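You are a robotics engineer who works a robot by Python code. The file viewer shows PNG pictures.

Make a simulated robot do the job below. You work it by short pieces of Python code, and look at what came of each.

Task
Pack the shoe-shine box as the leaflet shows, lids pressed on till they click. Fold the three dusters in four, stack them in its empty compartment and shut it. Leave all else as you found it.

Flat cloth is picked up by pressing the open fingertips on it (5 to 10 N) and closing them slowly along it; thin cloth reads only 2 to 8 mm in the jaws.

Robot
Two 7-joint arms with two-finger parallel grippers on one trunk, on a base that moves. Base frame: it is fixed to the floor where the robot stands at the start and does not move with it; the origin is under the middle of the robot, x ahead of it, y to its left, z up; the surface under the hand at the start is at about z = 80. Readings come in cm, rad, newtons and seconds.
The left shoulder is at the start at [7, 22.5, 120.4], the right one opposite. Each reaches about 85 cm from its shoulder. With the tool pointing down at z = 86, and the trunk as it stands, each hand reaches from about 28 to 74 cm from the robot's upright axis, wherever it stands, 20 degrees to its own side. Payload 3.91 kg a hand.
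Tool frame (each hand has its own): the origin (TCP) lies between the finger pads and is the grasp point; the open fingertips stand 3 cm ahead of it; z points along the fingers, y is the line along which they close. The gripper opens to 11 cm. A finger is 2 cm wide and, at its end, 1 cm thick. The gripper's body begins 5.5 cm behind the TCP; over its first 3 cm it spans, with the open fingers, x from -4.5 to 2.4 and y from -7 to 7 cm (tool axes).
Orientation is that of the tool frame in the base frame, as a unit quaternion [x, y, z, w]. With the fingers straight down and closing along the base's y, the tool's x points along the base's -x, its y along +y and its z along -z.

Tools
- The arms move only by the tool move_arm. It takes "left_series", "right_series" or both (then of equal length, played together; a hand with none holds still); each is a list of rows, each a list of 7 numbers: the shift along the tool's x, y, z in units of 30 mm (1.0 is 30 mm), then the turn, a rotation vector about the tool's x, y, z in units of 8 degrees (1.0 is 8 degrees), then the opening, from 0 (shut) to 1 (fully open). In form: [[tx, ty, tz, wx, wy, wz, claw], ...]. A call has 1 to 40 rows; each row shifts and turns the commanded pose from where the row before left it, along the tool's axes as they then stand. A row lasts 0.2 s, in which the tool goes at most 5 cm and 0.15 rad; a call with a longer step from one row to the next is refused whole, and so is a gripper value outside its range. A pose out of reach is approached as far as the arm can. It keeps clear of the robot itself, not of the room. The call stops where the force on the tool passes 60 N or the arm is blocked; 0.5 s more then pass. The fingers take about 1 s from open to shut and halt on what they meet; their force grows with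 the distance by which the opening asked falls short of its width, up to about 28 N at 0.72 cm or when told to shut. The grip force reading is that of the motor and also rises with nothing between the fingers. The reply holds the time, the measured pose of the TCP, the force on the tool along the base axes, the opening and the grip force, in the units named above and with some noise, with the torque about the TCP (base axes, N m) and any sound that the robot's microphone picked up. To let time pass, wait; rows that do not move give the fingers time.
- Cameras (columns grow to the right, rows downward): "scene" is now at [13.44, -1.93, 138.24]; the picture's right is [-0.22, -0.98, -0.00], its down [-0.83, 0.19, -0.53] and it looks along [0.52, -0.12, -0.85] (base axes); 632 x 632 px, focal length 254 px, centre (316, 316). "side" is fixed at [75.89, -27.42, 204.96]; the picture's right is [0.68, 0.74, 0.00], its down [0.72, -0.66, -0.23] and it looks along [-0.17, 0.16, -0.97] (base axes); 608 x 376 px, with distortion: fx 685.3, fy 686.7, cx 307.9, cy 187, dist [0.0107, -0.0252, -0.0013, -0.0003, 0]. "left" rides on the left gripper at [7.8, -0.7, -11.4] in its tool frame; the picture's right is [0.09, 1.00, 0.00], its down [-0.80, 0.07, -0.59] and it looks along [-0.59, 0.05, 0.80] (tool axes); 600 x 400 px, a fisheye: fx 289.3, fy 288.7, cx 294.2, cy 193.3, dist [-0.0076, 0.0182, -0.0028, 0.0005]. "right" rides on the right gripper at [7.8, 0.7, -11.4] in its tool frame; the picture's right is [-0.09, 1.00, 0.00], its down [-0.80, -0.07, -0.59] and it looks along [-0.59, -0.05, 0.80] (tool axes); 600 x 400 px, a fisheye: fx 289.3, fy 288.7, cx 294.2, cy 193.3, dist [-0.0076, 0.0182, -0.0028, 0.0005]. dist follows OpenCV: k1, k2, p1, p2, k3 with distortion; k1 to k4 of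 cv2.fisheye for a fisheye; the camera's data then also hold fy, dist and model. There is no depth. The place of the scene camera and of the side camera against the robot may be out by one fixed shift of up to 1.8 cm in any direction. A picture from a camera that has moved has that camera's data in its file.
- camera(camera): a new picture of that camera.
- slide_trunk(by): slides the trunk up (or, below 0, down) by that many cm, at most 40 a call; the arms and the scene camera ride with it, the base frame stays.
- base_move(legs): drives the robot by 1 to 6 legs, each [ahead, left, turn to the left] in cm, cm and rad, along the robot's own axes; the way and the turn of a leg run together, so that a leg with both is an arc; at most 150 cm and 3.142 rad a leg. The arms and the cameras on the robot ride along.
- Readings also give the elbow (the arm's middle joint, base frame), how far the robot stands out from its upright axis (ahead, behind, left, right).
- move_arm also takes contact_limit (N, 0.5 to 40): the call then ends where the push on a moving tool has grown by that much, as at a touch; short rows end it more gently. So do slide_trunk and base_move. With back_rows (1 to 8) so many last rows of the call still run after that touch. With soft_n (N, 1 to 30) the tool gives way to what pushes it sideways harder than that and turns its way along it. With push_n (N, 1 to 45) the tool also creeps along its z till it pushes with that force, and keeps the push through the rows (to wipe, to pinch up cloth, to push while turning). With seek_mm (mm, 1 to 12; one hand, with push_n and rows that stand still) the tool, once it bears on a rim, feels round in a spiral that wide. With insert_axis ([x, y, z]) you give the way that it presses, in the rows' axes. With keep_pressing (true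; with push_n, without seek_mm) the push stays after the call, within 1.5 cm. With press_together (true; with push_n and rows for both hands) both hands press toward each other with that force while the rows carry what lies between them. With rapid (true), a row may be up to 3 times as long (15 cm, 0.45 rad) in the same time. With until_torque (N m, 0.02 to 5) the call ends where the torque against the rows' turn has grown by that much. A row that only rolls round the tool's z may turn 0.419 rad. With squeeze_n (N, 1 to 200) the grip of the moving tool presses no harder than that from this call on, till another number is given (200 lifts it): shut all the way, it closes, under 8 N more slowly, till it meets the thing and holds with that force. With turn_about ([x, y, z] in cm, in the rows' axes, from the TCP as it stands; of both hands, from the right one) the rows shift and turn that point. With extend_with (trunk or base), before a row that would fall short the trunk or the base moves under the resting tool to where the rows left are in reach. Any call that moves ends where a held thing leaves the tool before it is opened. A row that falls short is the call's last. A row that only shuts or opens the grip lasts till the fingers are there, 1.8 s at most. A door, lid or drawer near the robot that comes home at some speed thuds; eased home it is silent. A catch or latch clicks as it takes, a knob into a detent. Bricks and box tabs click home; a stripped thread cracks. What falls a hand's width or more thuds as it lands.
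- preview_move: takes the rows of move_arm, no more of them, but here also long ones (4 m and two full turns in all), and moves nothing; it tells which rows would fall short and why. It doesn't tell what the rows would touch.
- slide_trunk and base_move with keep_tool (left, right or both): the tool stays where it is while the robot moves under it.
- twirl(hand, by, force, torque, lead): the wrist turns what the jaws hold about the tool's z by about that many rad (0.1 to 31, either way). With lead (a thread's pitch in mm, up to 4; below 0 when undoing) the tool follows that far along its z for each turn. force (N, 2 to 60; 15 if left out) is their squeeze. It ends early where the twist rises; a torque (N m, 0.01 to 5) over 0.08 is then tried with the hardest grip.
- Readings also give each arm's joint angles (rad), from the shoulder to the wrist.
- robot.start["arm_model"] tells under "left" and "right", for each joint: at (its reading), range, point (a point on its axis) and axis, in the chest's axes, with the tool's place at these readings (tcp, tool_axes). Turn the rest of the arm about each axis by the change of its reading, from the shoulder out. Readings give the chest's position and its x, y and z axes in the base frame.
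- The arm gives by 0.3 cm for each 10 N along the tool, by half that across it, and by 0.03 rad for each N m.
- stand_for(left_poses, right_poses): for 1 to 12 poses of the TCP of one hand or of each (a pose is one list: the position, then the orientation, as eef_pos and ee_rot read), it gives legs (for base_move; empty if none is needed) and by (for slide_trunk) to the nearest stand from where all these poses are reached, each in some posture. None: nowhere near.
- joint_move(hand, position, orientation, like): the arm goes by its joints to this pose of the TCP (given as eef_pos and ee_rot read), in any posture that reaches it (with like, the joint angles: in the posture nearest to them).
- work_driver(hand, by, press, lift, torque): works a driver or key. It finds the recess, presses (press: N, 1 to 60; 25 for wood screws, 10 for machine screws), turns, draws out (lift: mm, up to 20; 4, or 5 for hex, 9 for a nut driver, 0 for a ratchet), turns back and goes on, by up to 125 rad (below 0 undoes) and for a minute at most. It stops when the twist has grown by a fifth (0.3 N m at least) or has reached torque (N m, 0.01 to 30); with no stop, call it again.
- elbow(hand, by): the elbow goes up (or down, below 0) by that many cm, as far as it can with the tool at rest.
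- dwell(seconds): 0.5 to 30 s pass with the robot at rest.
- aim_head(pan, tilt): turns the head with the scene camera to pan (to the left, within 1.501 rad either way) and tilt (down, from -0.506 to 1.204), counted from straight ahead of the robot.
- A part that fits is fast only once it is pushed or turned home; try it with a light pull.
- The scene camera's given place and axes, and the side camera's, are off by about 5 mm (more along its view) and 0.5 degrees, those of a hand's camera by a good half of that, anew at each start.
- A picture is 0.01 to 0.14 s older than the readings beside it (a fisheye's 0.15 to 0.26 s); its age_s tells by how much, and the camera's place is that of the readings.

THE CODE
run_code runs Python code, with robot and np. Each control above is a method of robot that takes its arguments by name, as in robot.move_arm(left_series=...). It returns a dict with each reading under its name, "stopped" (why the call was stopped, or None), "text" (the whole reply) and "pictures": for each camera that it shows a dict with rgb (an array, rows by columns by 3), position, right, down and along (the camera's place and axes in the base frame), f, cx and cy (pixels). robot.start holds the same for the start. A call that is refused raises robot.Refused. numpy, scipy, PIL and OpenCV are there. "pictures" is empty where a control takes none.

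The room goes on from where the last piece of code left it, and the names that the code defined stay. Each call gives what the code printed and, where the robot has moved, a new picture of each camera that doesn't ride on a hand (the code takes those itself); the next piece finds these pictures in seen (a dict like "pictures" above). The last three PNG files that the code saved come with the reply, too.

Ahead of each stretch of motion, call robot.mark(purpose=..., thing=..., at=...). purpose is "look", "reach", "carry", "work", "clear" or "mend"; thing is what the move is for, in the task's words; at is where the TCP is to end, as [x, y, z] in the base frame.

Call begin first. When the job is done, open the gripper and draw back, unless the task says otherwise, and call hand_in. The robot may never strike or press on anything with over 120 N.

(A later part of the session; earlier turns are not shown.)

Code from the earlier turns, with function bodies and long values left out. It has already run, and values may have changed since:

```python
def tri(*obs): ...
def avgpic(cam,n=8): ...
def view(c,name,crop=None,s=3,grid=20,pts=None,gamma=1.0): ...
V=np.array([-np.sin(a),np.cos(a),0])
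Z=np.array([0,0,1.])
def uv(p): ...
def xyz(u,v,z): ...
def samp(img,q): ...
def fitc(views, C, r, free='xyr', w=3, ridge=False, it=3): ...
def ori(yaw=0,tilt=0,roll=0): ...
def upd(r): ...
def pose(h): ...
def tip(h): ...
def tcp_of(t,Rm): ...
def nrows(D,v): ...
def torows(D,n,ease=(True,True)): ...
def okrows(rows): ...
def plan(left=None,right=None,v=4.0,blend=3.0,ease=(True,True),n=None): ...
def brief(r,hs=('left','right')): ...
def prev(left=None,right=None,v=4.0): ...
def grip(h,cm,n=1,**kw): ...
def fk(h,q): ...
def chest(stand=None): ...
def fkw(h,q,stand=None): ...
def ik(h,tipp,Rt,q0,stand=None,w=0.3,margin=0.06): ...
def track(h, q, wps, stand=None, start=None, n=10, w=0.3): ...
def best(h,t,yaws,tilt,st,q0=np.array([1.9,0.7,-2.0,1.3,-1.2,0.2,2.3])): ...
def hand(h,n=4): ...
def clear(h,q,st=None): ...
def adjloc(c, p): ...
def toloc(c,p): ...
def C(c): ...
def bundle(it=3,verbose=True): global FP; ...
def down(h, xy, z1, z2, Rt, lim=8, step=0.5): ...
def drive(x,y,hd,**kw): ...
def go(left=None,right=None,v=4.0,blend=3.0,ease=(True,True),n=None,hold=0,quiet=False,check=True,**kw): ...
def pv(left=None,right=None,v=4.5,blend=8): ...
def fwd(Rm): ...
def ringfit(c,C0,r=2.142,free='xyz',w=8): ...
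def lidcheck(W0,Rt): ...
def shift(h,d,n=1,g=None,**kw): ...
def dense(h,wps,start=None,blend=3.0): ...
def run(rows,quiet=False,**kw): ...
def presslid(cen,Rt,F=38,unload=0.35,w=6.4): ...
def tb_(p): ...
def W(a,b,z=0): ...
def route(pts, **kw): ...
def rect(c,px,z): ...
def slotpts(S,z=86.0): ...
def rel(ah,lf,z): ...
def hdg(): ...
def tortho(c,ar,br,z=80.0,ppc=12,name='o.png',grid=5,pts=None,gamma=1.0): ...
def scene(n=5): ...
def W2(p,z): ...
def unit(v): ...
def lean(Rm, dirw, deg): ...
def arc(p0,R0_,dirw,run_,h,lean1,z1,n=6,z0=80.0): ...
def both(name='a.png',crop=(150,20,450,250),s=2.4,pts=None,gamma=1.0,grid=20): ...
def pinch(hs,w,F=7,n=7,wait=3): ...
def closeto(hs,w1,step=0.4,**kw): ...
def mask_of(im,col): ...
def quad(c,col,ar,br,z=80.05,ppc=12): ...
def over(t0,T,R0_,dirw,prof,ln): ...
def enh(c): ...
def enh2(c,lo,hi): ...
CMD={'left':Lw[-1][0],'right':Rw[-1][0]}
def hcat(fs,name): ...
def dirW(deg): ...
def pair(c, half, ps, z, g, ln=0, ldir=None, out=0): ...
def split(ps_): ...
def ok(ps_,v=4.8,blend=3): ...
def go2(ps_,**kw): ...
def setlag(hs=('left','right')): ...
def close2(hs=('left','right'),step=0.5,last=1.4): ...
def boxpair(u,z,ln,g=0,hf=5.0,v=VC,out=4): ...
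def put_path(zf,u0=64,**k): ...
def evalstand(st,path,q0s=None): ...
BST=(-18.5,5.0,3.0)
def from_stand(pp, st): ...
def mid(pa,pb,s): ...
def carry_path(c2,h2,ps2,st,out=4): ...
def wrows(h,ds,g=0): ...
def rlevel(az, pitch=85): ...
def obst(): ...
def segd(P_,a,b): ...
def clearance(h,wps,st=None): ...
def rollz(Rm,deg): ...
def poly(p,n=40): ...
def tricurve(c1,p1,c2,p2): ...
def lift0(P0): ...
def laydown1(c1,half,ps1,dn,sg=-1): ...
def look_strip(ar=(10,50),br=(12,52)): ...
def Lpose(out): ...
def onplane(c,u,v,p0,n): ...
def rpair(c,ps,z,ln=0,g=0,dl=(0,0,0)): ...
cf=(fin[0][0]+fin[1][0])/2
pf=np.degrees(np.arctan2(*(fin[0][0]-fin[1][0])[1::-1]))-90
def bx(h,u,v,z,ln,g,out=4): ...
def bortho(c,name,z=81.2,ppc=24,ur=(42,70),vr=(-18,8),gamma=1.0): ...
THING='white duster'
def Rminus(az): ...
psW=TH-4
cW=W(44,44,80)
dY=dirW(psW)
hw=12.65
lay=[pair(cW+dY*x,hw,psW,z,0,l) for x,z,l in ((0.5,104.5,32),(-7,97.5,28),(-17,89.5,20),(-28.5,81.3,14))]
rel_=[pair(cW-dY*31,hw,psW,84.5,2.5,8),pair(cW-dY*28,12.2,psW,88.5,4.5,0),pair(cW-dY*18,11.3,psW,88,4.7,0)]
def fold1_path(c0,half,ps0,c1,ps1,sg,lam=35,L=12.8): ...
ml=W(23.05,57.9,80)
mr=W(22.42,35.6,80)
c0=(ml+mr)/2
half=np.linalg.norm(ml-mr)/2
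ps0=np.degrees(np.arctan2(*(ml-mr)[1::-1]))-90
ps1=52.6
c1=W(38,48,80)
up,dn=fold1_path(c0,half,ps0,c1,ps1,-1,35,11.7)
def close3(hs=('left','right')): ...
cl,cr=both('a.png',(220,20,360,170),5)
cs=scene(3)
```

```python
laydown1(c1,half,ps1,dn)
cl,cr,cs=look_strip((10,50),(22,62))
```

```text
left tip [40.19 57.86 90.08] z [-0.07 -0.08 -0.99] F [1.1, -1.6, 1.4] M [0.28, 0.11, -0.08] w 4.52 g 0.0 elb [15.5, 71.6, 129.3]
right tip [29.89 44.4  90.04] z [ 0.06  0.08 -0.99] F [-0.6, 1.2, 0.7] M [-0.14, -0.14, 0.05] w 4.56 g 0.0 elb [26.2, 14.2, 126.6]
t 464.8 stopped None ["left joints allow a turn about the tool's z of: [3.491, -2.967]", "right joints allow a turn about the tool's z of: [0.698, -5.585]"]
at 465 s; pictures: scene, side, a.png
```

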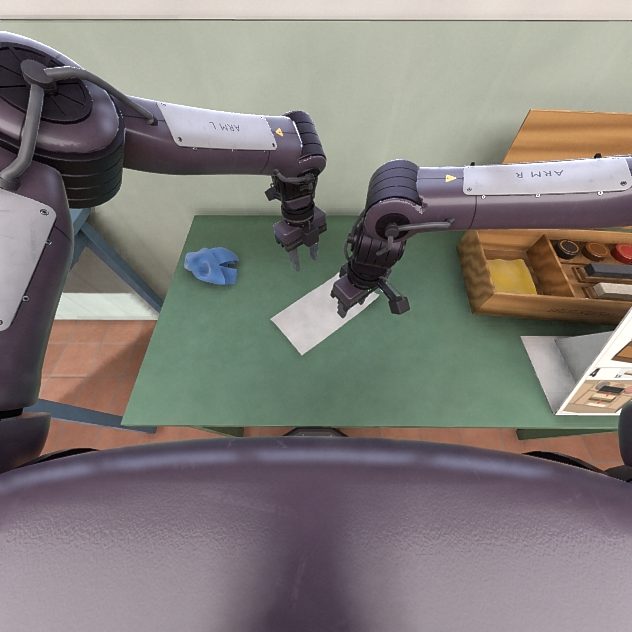

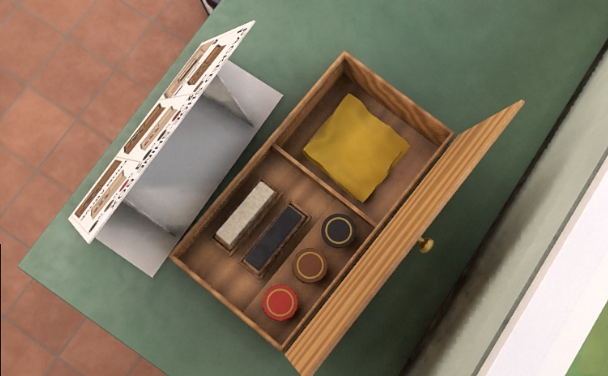

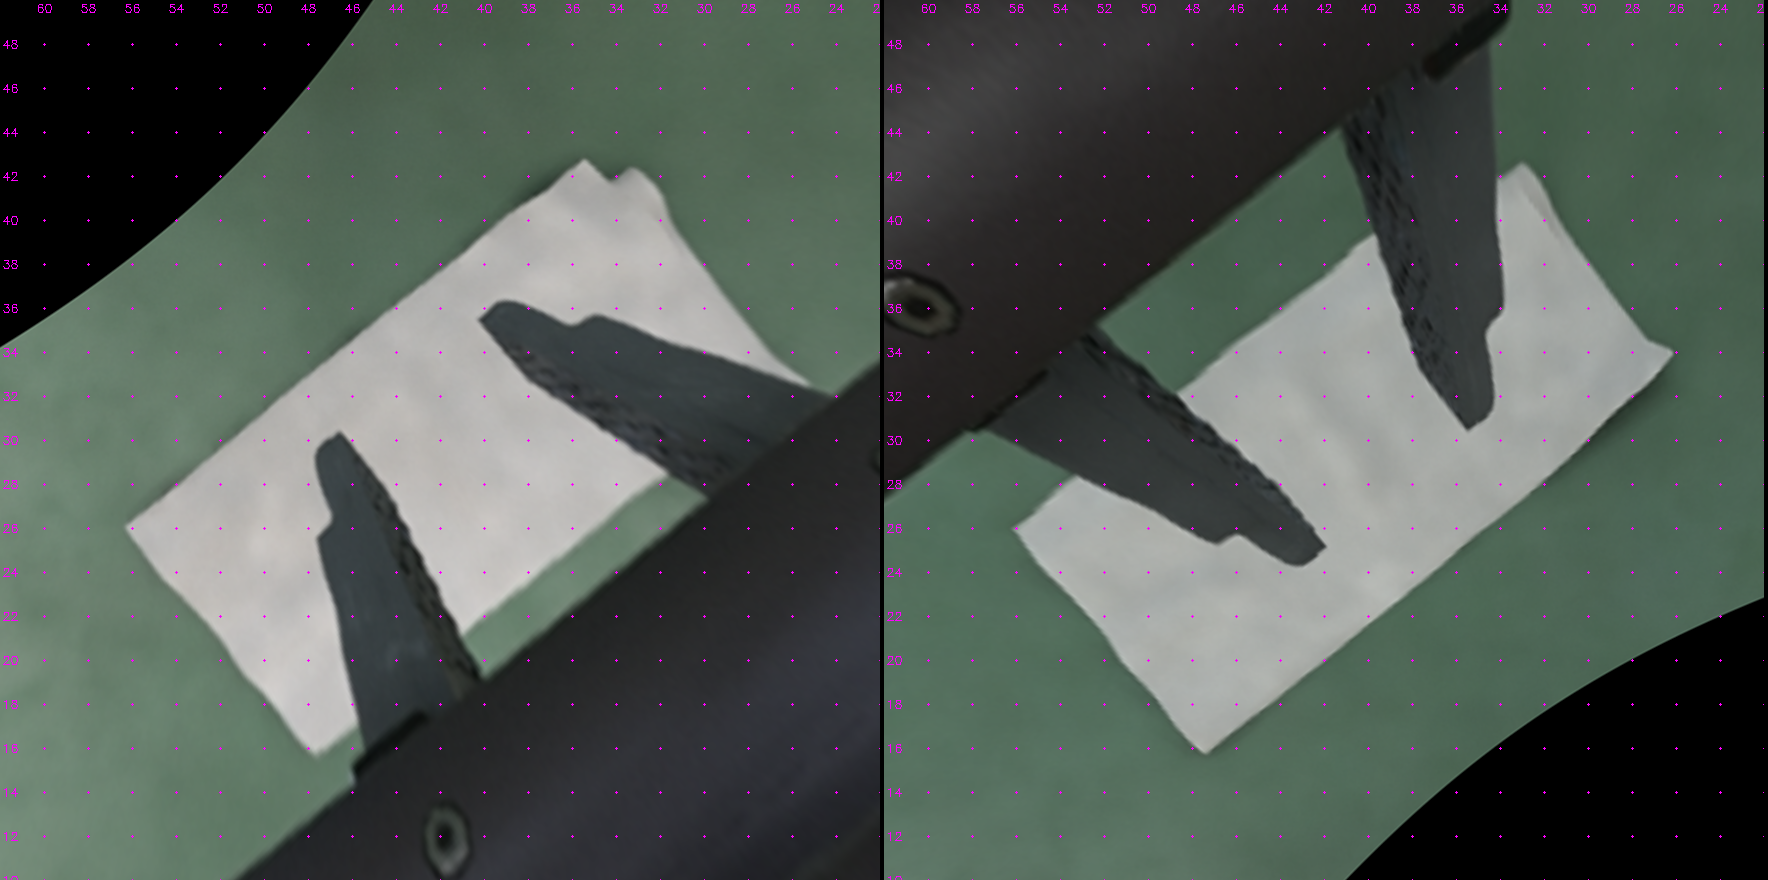

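```python
ps2=-37.0; e2=dirW(ps2+90); d2_=dirW(ps2); Fm=W(24.7,36.75,80)
pr=Fm+e2*1.55; pl=Fm+e2*10.0
def Rpose(out): return lean(ori(ps2+90,0),e2,out)
robot.mark(purpose='reach',thing='white duster (middle of the strip)',at=list(pr+Z*3))
go(left=[(pl+e2*0.6+Z*3.5,Lpose(14),7.0),(pl+Z*1.05,Lpose(14),7.0)],right=[(pr-e2*0.2+Z*3,Rpose(4),6.6),(pr+Z*0.1,Rpose(4),6.6)],v=2.4,blend=2)
CMD['right']=pr+Z*0.1
closeto(['right'],1.5,1.0,quiet=True); grip('right',0,n=2)
cl,cr=both('a.png',(190,50,400,240),4)
```

```text
left tip [36.96 53.17 80.97] z [-0.14 -0.19 -0.97] F [-0.6, -1.4, 0.5] M [0.3, -0.03, -0.01] w 7.02 g 0.1 elb [16.6, 70.8, 122.9]
right tip [31.81 46.48 80.25] z [ 0.04  0.05 -1.  ] F [-1.6, 0.0, 7.1] M [-0.3, -0.32, -0.08] w 6.56 g 0.6 elb [27.3, 18.9, 121.4]
t 466.7 stopped None ["left joints allow a turn about the tool's z of: [2.793, -2.618]", "right joints allow a turn about the tool's z of: [1.047, -5.411]"]
right tip [31.78 46.58 80.25] z [ 0.04  0.06 -1.  ] F [-0.8, 1.4, 5.0] M [-0.15, -0.21, 0.03] w 0.41 g 10.7 elb [27.3, 18.9, 121.4]
t 479.3 stopped None ["right joints allow a turn about the tool's z of: [1.047, -5.411]"]
at 479 s; pictures: scene, side, a.png
```

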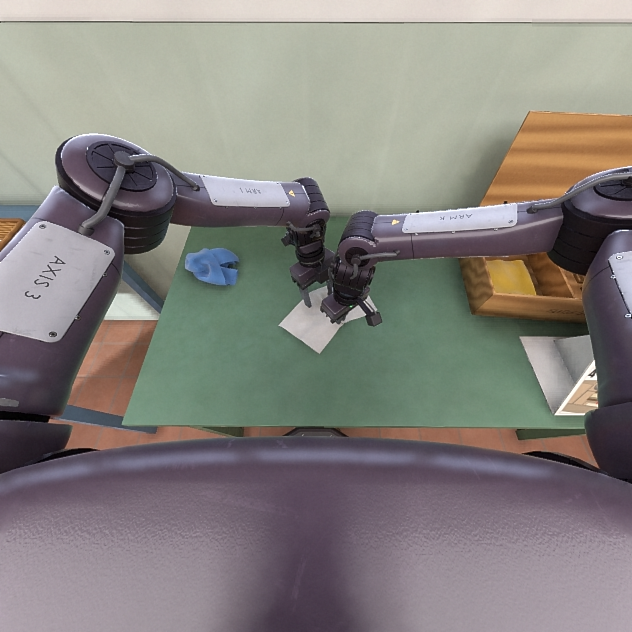

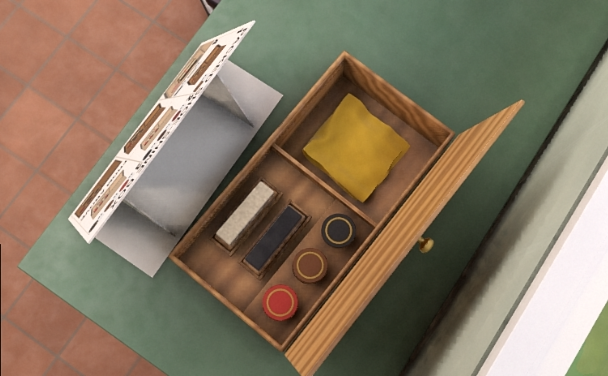

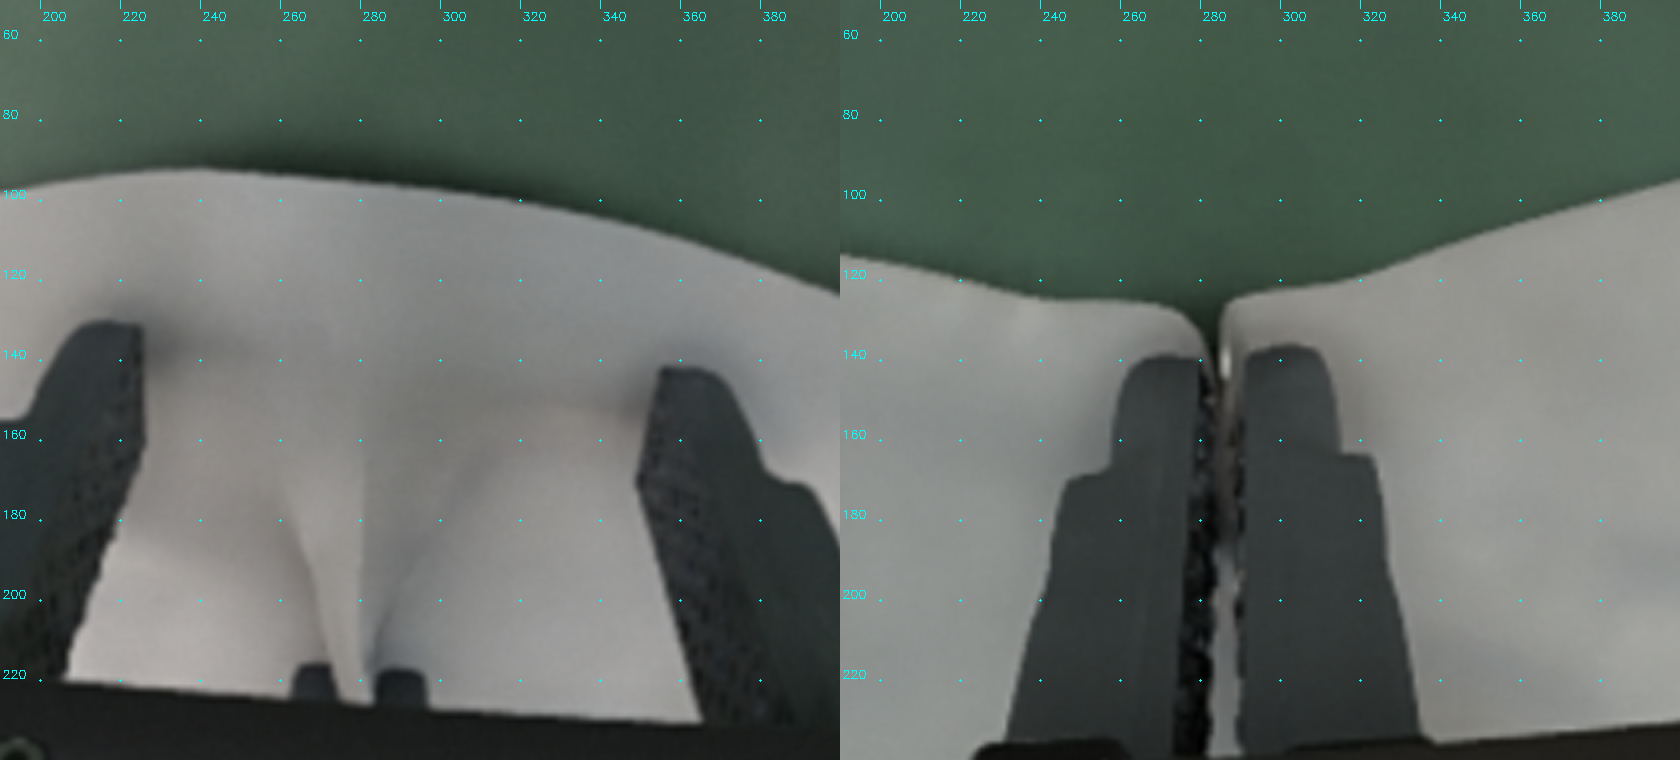

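```python
pl=Fm+e2*9.6-d2_*0.6
go(left=[(pl+Z*0.85,Lpose(14),6.7),(pl+Z*0.22,Lpose(14),6.7)],n=3,blend=0.5)
CMD['left']=pl+Z*0.22
closeto(['left'],1.7,1.25)
cl=C(hand('left',5)); view(enh2(cl,20,220),'a.png',(200,60,380,240),6,10)
cs=scene(3); view(cs,'s.png',(260,250,390,370),6,0)
```

```text
left tip [36.26 53.25 80.55] z [-0.14 -0.19 -0.97] F [0.0, -2.7, 7.6] M [0.62, 0.09, -0.05] w 6.72 g 0.1 elb [16.4, 71.4, 122.8]
t 480.5 stopped None ["left joints allow a turn about the tool's z of: [2.793, -2.618]"]
left tip [36.25 53.24 80.56] z [-0.14 -0.19 -0.97] F [0.9, -1.4, 8.2] M [0.28, 0.4, -0.12] w 1.6 g 1.7 elb [16.5, 71.3, 122.8]
t 482.7 stopped None ["left joints allow a turn about the tool's z of: [2.793, -2.618]"]
at 483 s; pictures: scene, side, a.png, s.png
```

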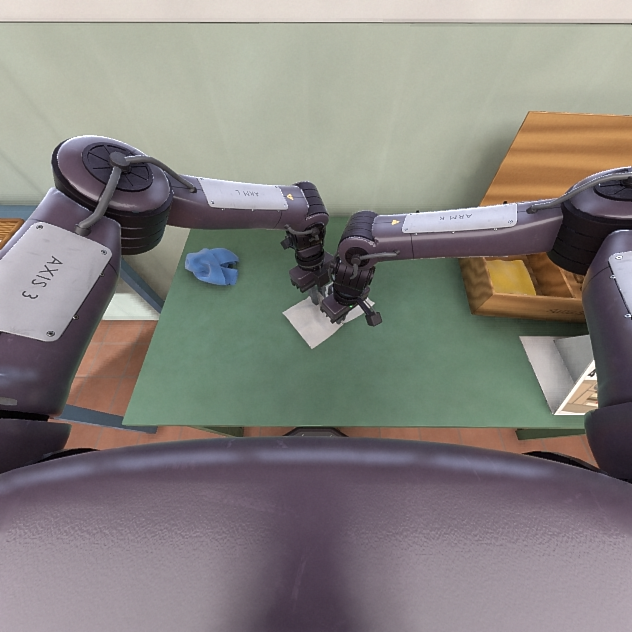

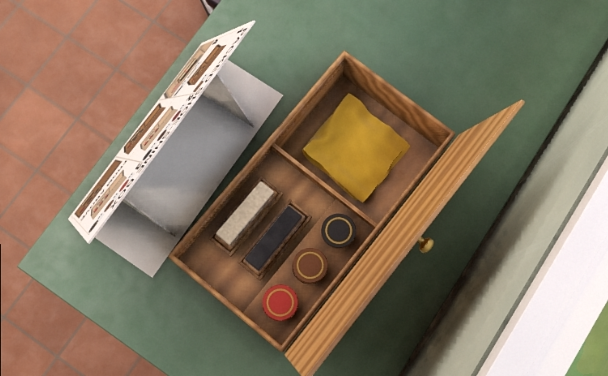

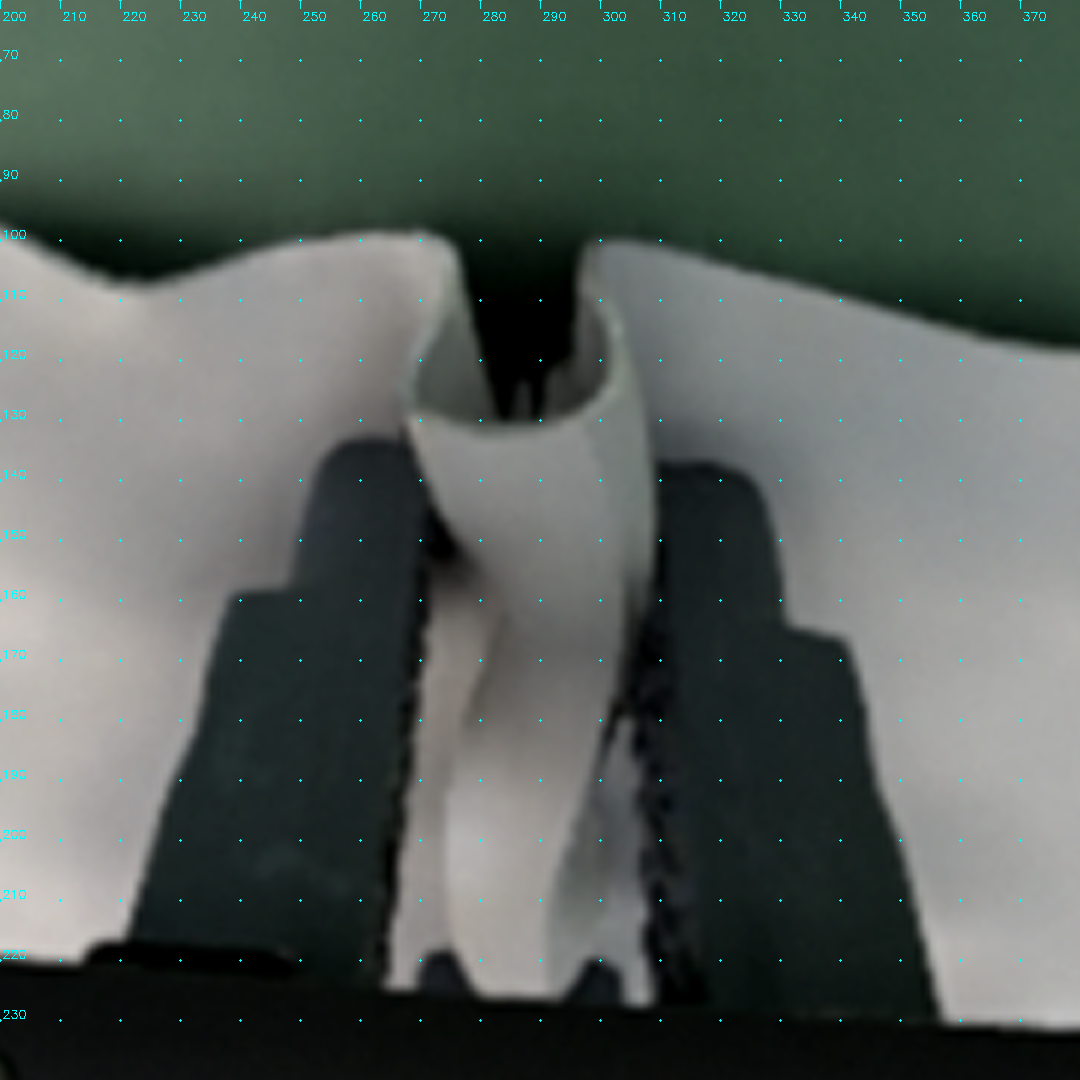

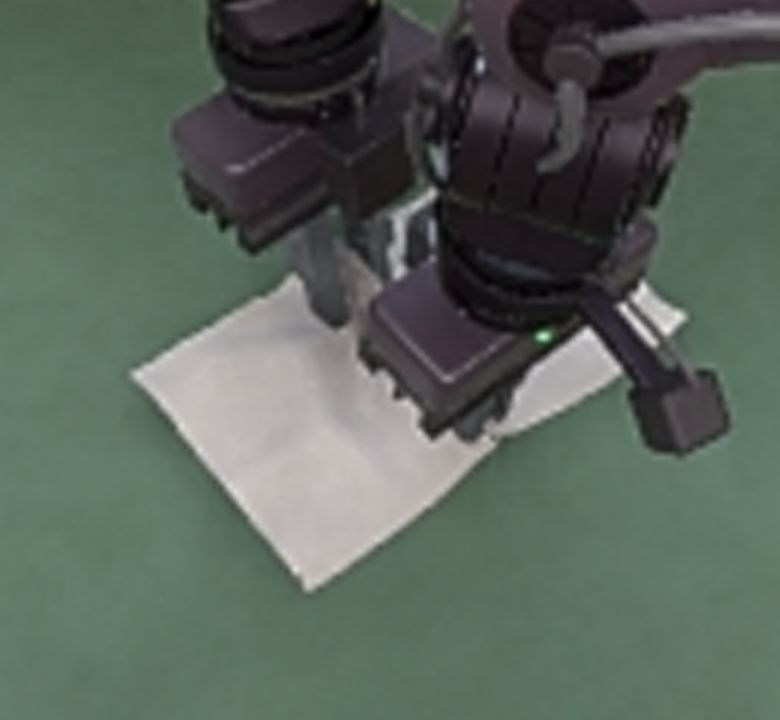

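```python
cl=C(hand('left',16)); view(enh2(cl,0,150),'a.png',(255,90,325,160),14,5,gamma=0.7)
```

```text
at 483 s; pictures: a.png
```

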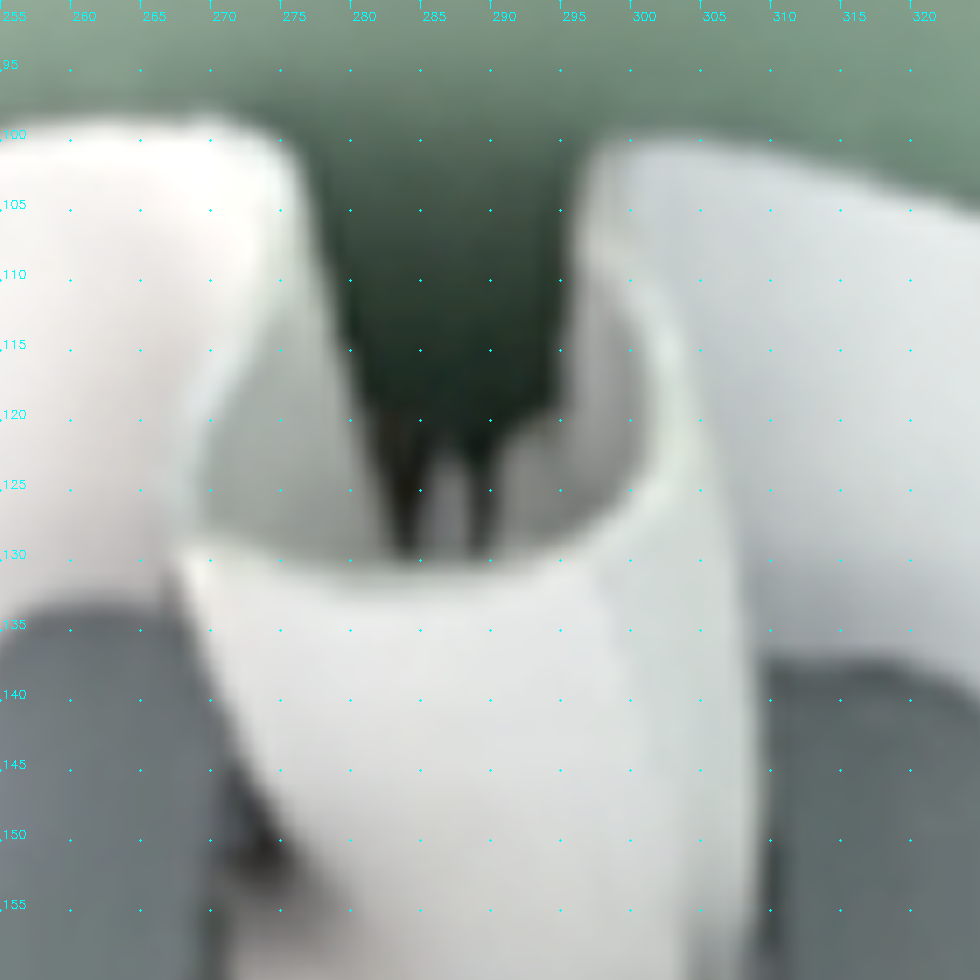

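```python
grip('left',0,n=2)
cl=C(hand('left',8)); view(enh2(cl,0,170),'_0.png',(245,80,335,200),6,10,gamma=0.7)
robot.mark(purpose='carry',thing='white duster (second fold, to the compartment)',at=list(tcp_of(*boxpair(51,84.5,12)[0][:2])))
setlag()
go(left=[(pl+Z*1.2,Lpose(14),0)],right=[(pr+Z*0.9,Rpose(4),0)],n=2,ease=(False,False))
go(left=[(pl+Z*4.3,Lpose(14),0)],right=[(pr+Z*4.0,Rpose(4),0)],n=3,ease=(False,True))
cl=C(hand('left',8)); view(enh2(cl,0,170),'_1.png',(215,50,365,200),4.8,10,gamma=0.7); hcat(['_0.png','_1.png'],'a.png')
```

```text
left tip [36.21 53.24 80.55] z [-0.14 -0.19 -0.97] F [0.9, -0.4, 7.8] M [0.15, 0.35, -0.04] w 0.7 g 3.6 elb [16.4, 71.4, 122.8]
t 488.1 stopped None ["left joints allow a turn about the tool's z of: [2.793, -2.618]"]
left tip [36.21 53.2  81.23] z [-0.15 -0.19 -0.97] F [-1.1, -1.9, -1.3] M [0.24, -0.05, 0.01] w 0.44 g 27.9 elb [16.4, 71.4, 123.2]
right tip [31.83 46.47 80.9 ] z [ 0.04  0.05 -1.  ] F [-1.4, 1.0, -0.4] M [-0.19, -0.23, -0.11] w 0.41 g 10.0 elb [27.3, 18.7, 121.7]
t 489.1 stopped None ["left joints allow a turn about the tool's z of: [2.793, -2.618]", "right joints allow a turn about the tool's z of: [0.873, -5.411]"]
left tip [36.18 53.26 84.3 ] z [-0.15 -0.19 -0.97] F [-0.6, 0.8, 2.5] M [0.07, -0.03, 0.16] w 0.44 g 28.0 elb [16.1, 72.1, 125.3]
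right tip [31.71 46.47 84.01] z [ 0.04  0.06 -1.  ] F [-0.3, -0.1, -0.4] M [0.06, -0.21, -0.1] w 0.41 g 10.4 elb [27.2, 18.1, 123.7]
t 490.3 stopped None ["left joints allow a turn about the tool's z of: [2.793, -2.618]", "right joints allow a turn about the tool's z of: [0.873, -5.411]"]
at 490 s; pictures: scene, side, a.png
```

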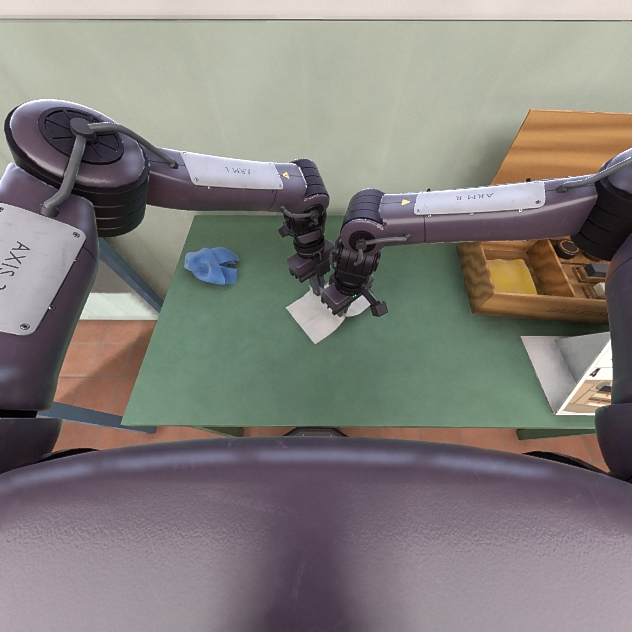

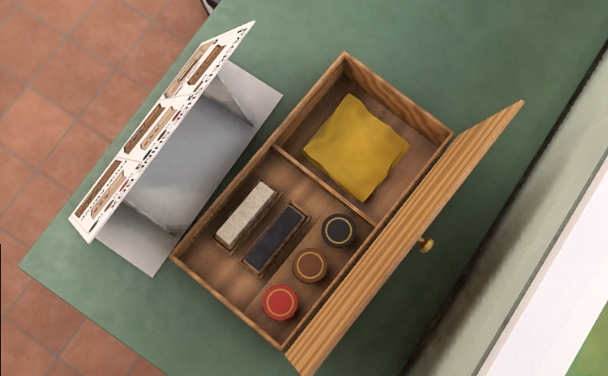

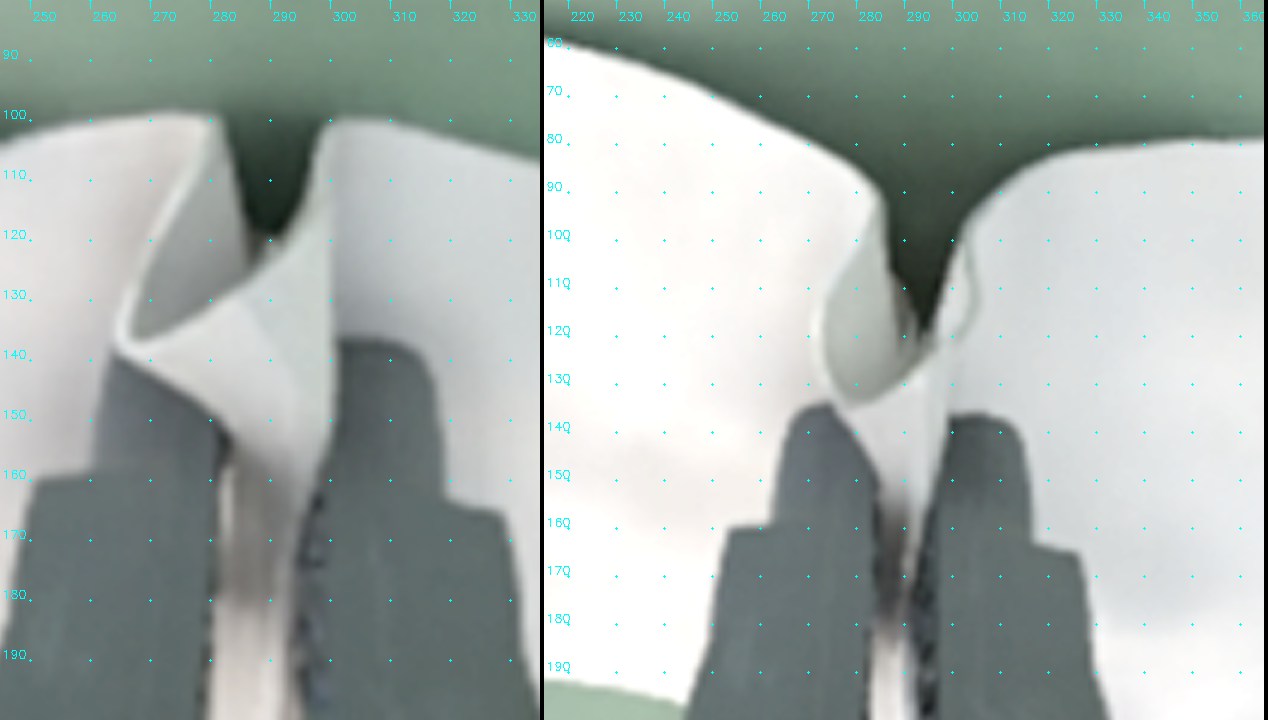

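```python
org=pr+e2*4.0
PAIR=[(np.array([-0.6,4.05,0.3]),lean(ori(-90,0),-np.array([0,1.,0]),14)),(np.array([0,-4.0,0.]),lean(ori(90,0),np.array([0,1.,0]),4))]
def carry_to_box(org,ps2,z=104):
    global cf,pf
    fin=from_stand(boxpair(60,105,22),BST); cf=(fin[0][0]+fin[1][0])/2; pf=np.degrees(np.arctan2(*(fin[0][0]-fin[1][0])[1::-1]))-90
    P_=[rpair(org,ps2,88),rpair(org,ps2,93.5)]+[rpair(org+(cf-org)*s,ps2+(pf-ps2)*s,95.5+(z-95.5)*s,20*s) for s in (0.25,0.5,0.75,1)]
    go2(P_,v=2.6,blend=4)
carry_to_box(org,ps2)
cl,cr=both('a.png',(150,0,450,260),2.8)
cs=scene(3); view(cs,'s.png',(270,160,410,280),6,0)
```

```text
left tip [ 46.57  56.38 104.32] z [ 0.4  -0.12 -0.91] F [1.4, 0.8, 1.1] M [0.05, 0.34, -0.13] w 0.44 g 27.3 elb [12.1, 78.1, 132.7]
right tip [ 49.91  48.8  104.  ] z [ 0.3   0.18 -0.94] F [-2.1, 1.1, 0.1] M [-0.09, -0.12, -0.1] w 0.41 g 10.3 elb [24.1, 19.9, 135.8]
t 495.0 stopped None ["left joints allow a turn about the tool's z of: [2.793, -1.92]", "right joints allow a turn about the tool's z of: [2.269, -4.189]"]
at 495 s; pictures: scene, side, a.png, s.png
```

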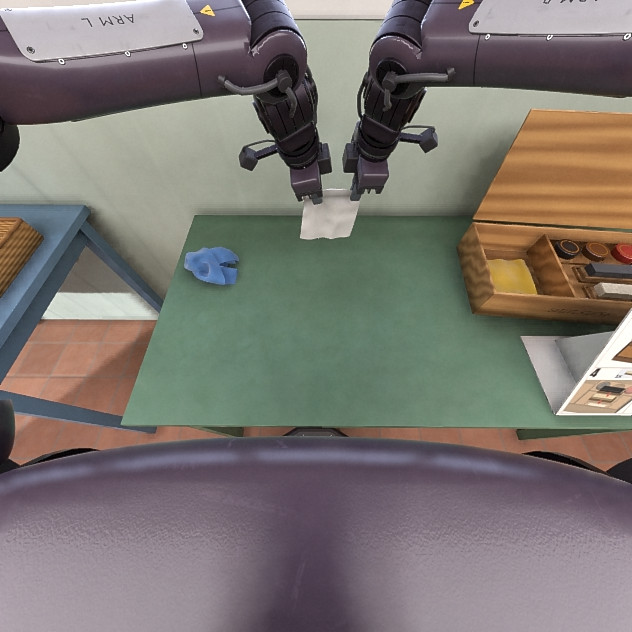

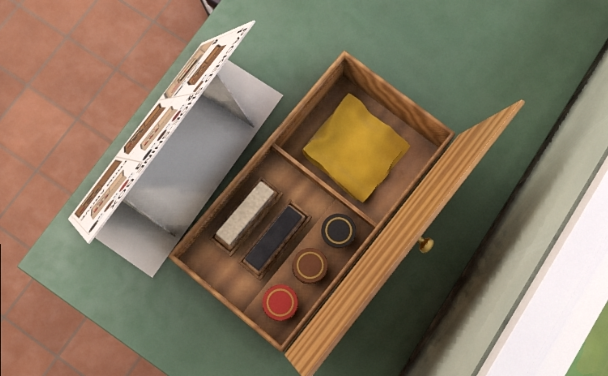

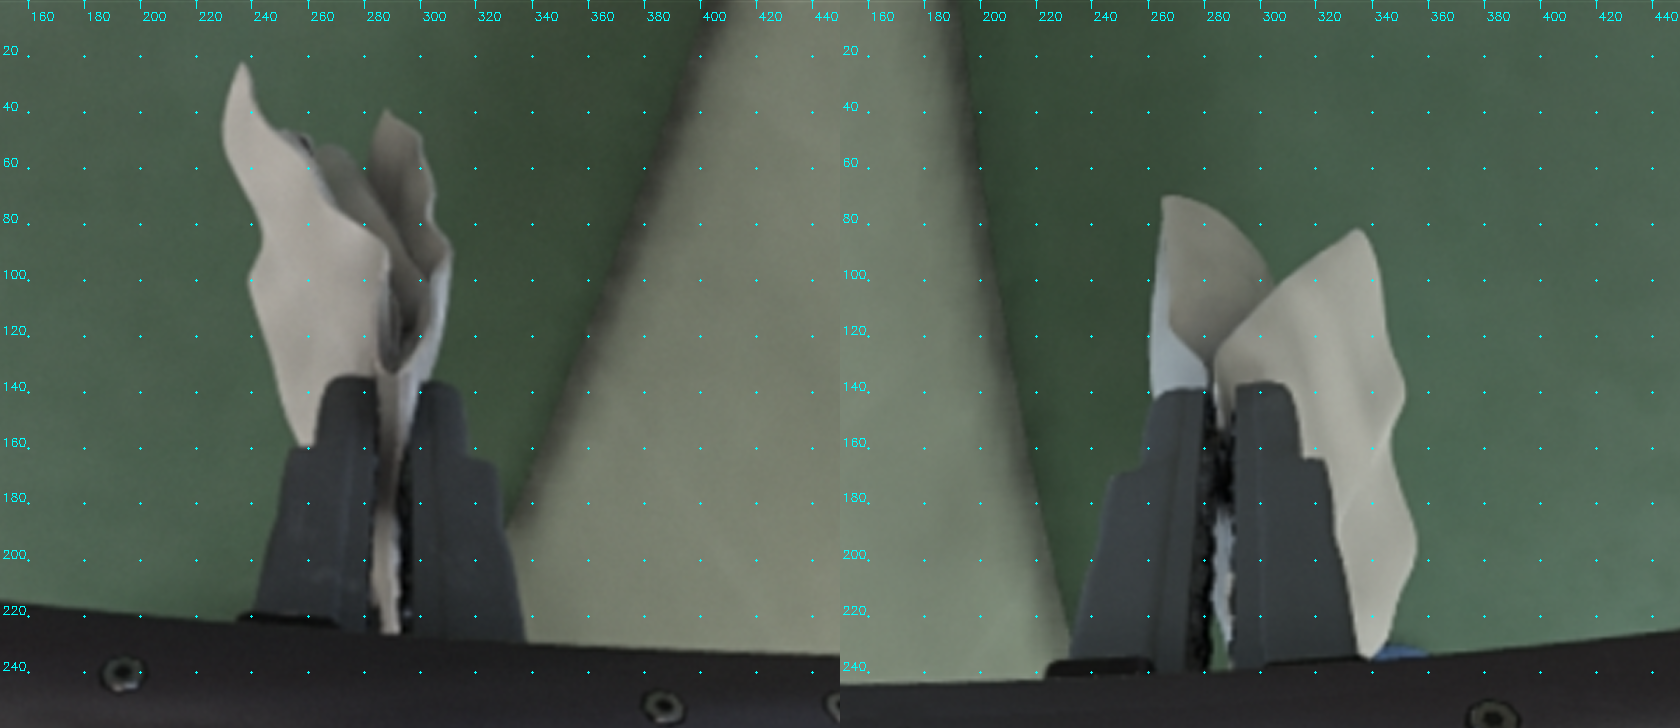

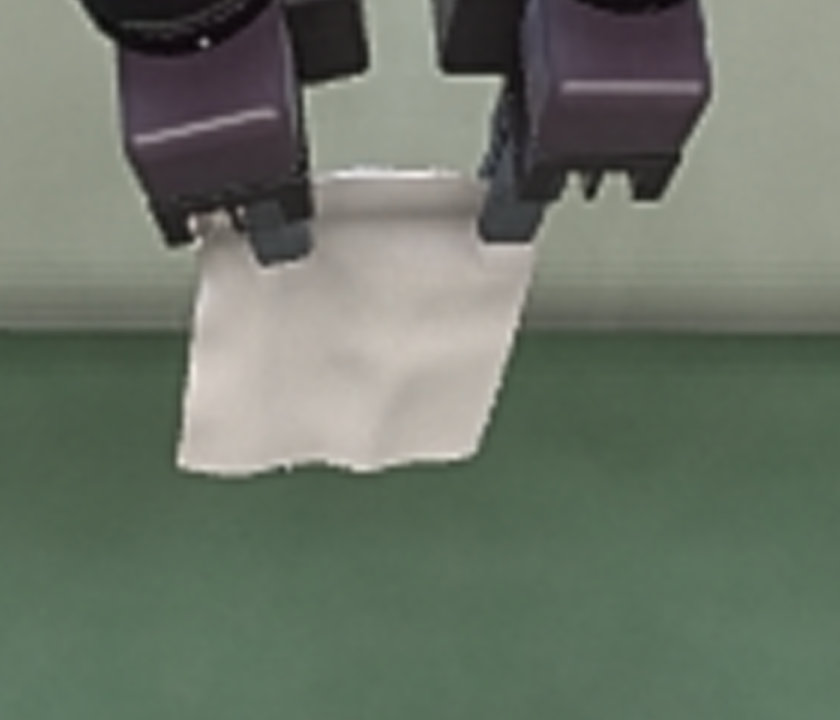

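```python
route([BST])
cl,cr=both('a.png',(100,0,500,260),2.1)
cs=scene(3); view(cs,'s.png',(260,150,420,330),5,10)
sd=avgpic('side',3); view(sd,'d.png',(250,20,520,240),3.5,0)
print([uv(tip(h)) for h in ('left','right')])
```

```text
left tip [ 59.     6.94 104.33] z [ 0.37 -0.19 -0.91] F [1.4, -1.7, 1.9] M [0.52, 0.22, -0.13] w 0.44 g 27.6 elb [28.9, 34.6, 132.6]
right tip [ 60.98  -1.16 103.93] z [ 0.32  0.12 -0.94] F [-1.2, 3.3, 0.6] M [-0.41, -0.23, -0.13] w 0.41 g 10.4 elb [30.5, -25.0, 135.8]
t 498.3 stopped None []
stand [-18.85   4.37   0.  ] 3.4950425502980216
[array([ 59.39,  -1.75, 104.33]), array([ 60.16, -10.05, 103.93])]
at 499 s; pictures: scene, side, a.png, s.png, d.png
```

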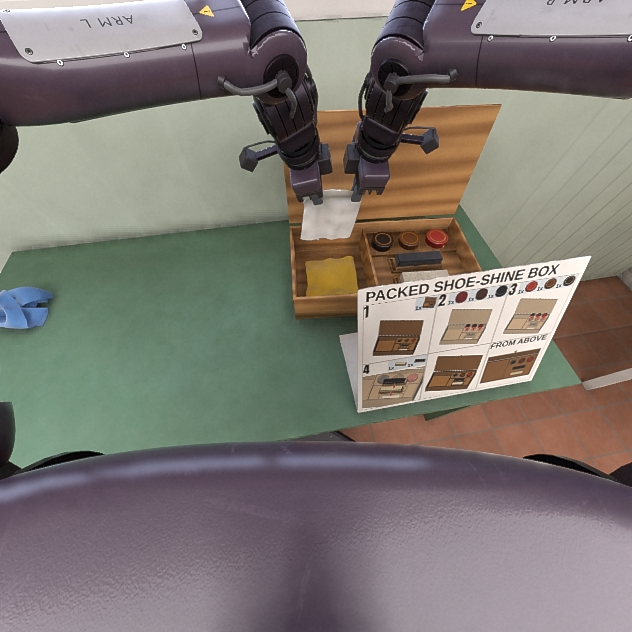

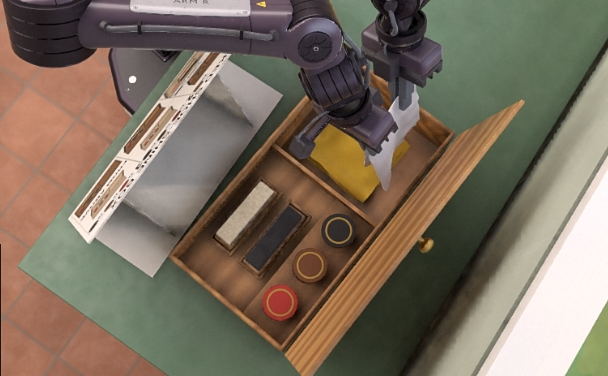

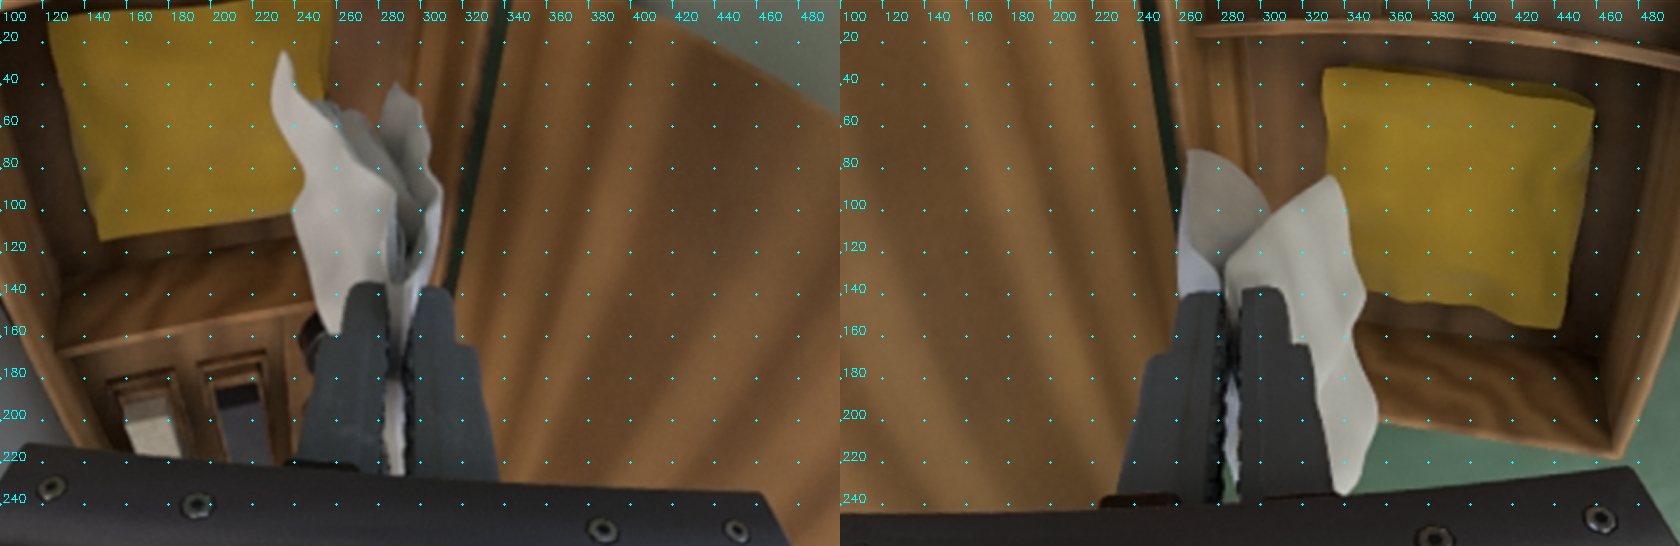

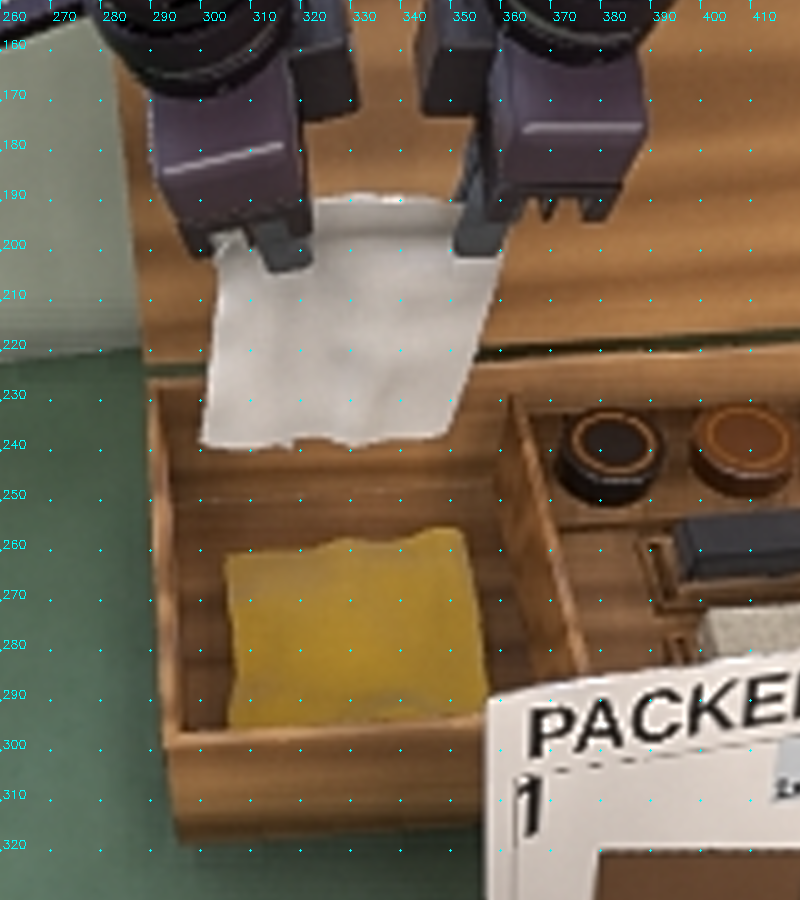

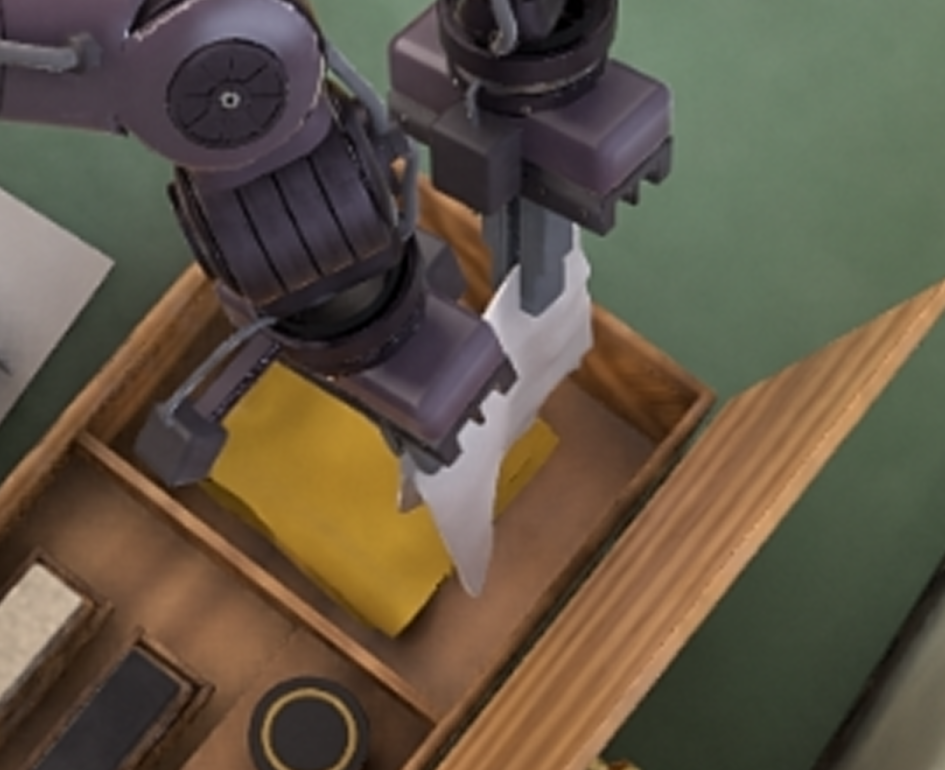

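```python
sd['h']='side'
try: sdc=C(sd)
except Exception as ex: print(ex); sdc=sd
for nm,o in (('near-left',((cs,300.3,239),(cl,235,24))),('near-right',((cs,349.5,237),(cr,334,83))),('far-right',((sdc,250+472/3.5,20+597/3.5),(cr,265,71))),('far-left',((sdc,250+582/3.5,20+366/3.5),(cl,288,39)))):
    X,e=tri(*o); print(nm,uv(X),e)
```

```text
near-left [57.94  2.73 94.82] [0.27 0.27]
near-right [60.33 -9.96 92.04] [0.03 0.03]
far-right [ 65.48 -11.74  94.58] [0.03 0.03]
far-left [62.49  0.75 94.12] [0.11 0.11]
at 499 s; pictures: none, as the robot has not moved
```

```python
def bp(u,v,z,ln,g=0,spread=0):
    o=rpair(xyz(u,v,80),8.4,z,ln,g)
    return [(o[0][0]+V*spread,o[0][1],g),(o[1][0]-V*spread,o[1][1],g)]
def lay_in(zf,vc,prof,relp):
    P_=[bp(u,vc,zf+h,l) for u,h,l in prof]; Q_=[bp(u,vc,zf+h,l,g,s) for u,h,l,g,s in relp]
    r=ok(P_+Q_,v=2.4,blend=2); print(r); assert r=='OK'
    go2(P_,v=1.7,blend=2.5)
    sd=avgpic('side',3); view(sd,'d.png',(250,20,520,240),3.5,0)
    return Q_
Q_=lay_in(81.7,-6.8,((61.5,20,13),(63,12.6,8),(62.3,10.4,10),(59.8,8,15),(56,5,16),(52.8,2.3,12)),((50,4.7,8,1.9,0),(48.9,7.5,6,1.9,0.2),(50,13,8,2.5,1.5),(50,19,10,4,4)))
```

```text
OK
left tip [52.05  5.   84.27] z [ 0.24 -0.21 -0.95] F [1.2, -1.5, 0.8] M [0.53, 0.23, -0.1] w 0.44 g 28.1 elb [31.0, 34.3, 122.4]
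right tip [53.84 -2.9  84.06] z [ 0.2   0.1  -0.97] F [-0.6, 1.9, -0.1] M [-0.18, -0.25, -0.12] w 0.41 g 10.0 elb [33.1, -27.2, 125.7]
t 503.2 stopped None ["left joints allow a turn about the tool's z of: [2.793, -2.094]", "right joints allow a turn about the tool's z of: [2.269, -4.189]"]
at 503 s; pictures: scene, side, d.png
```

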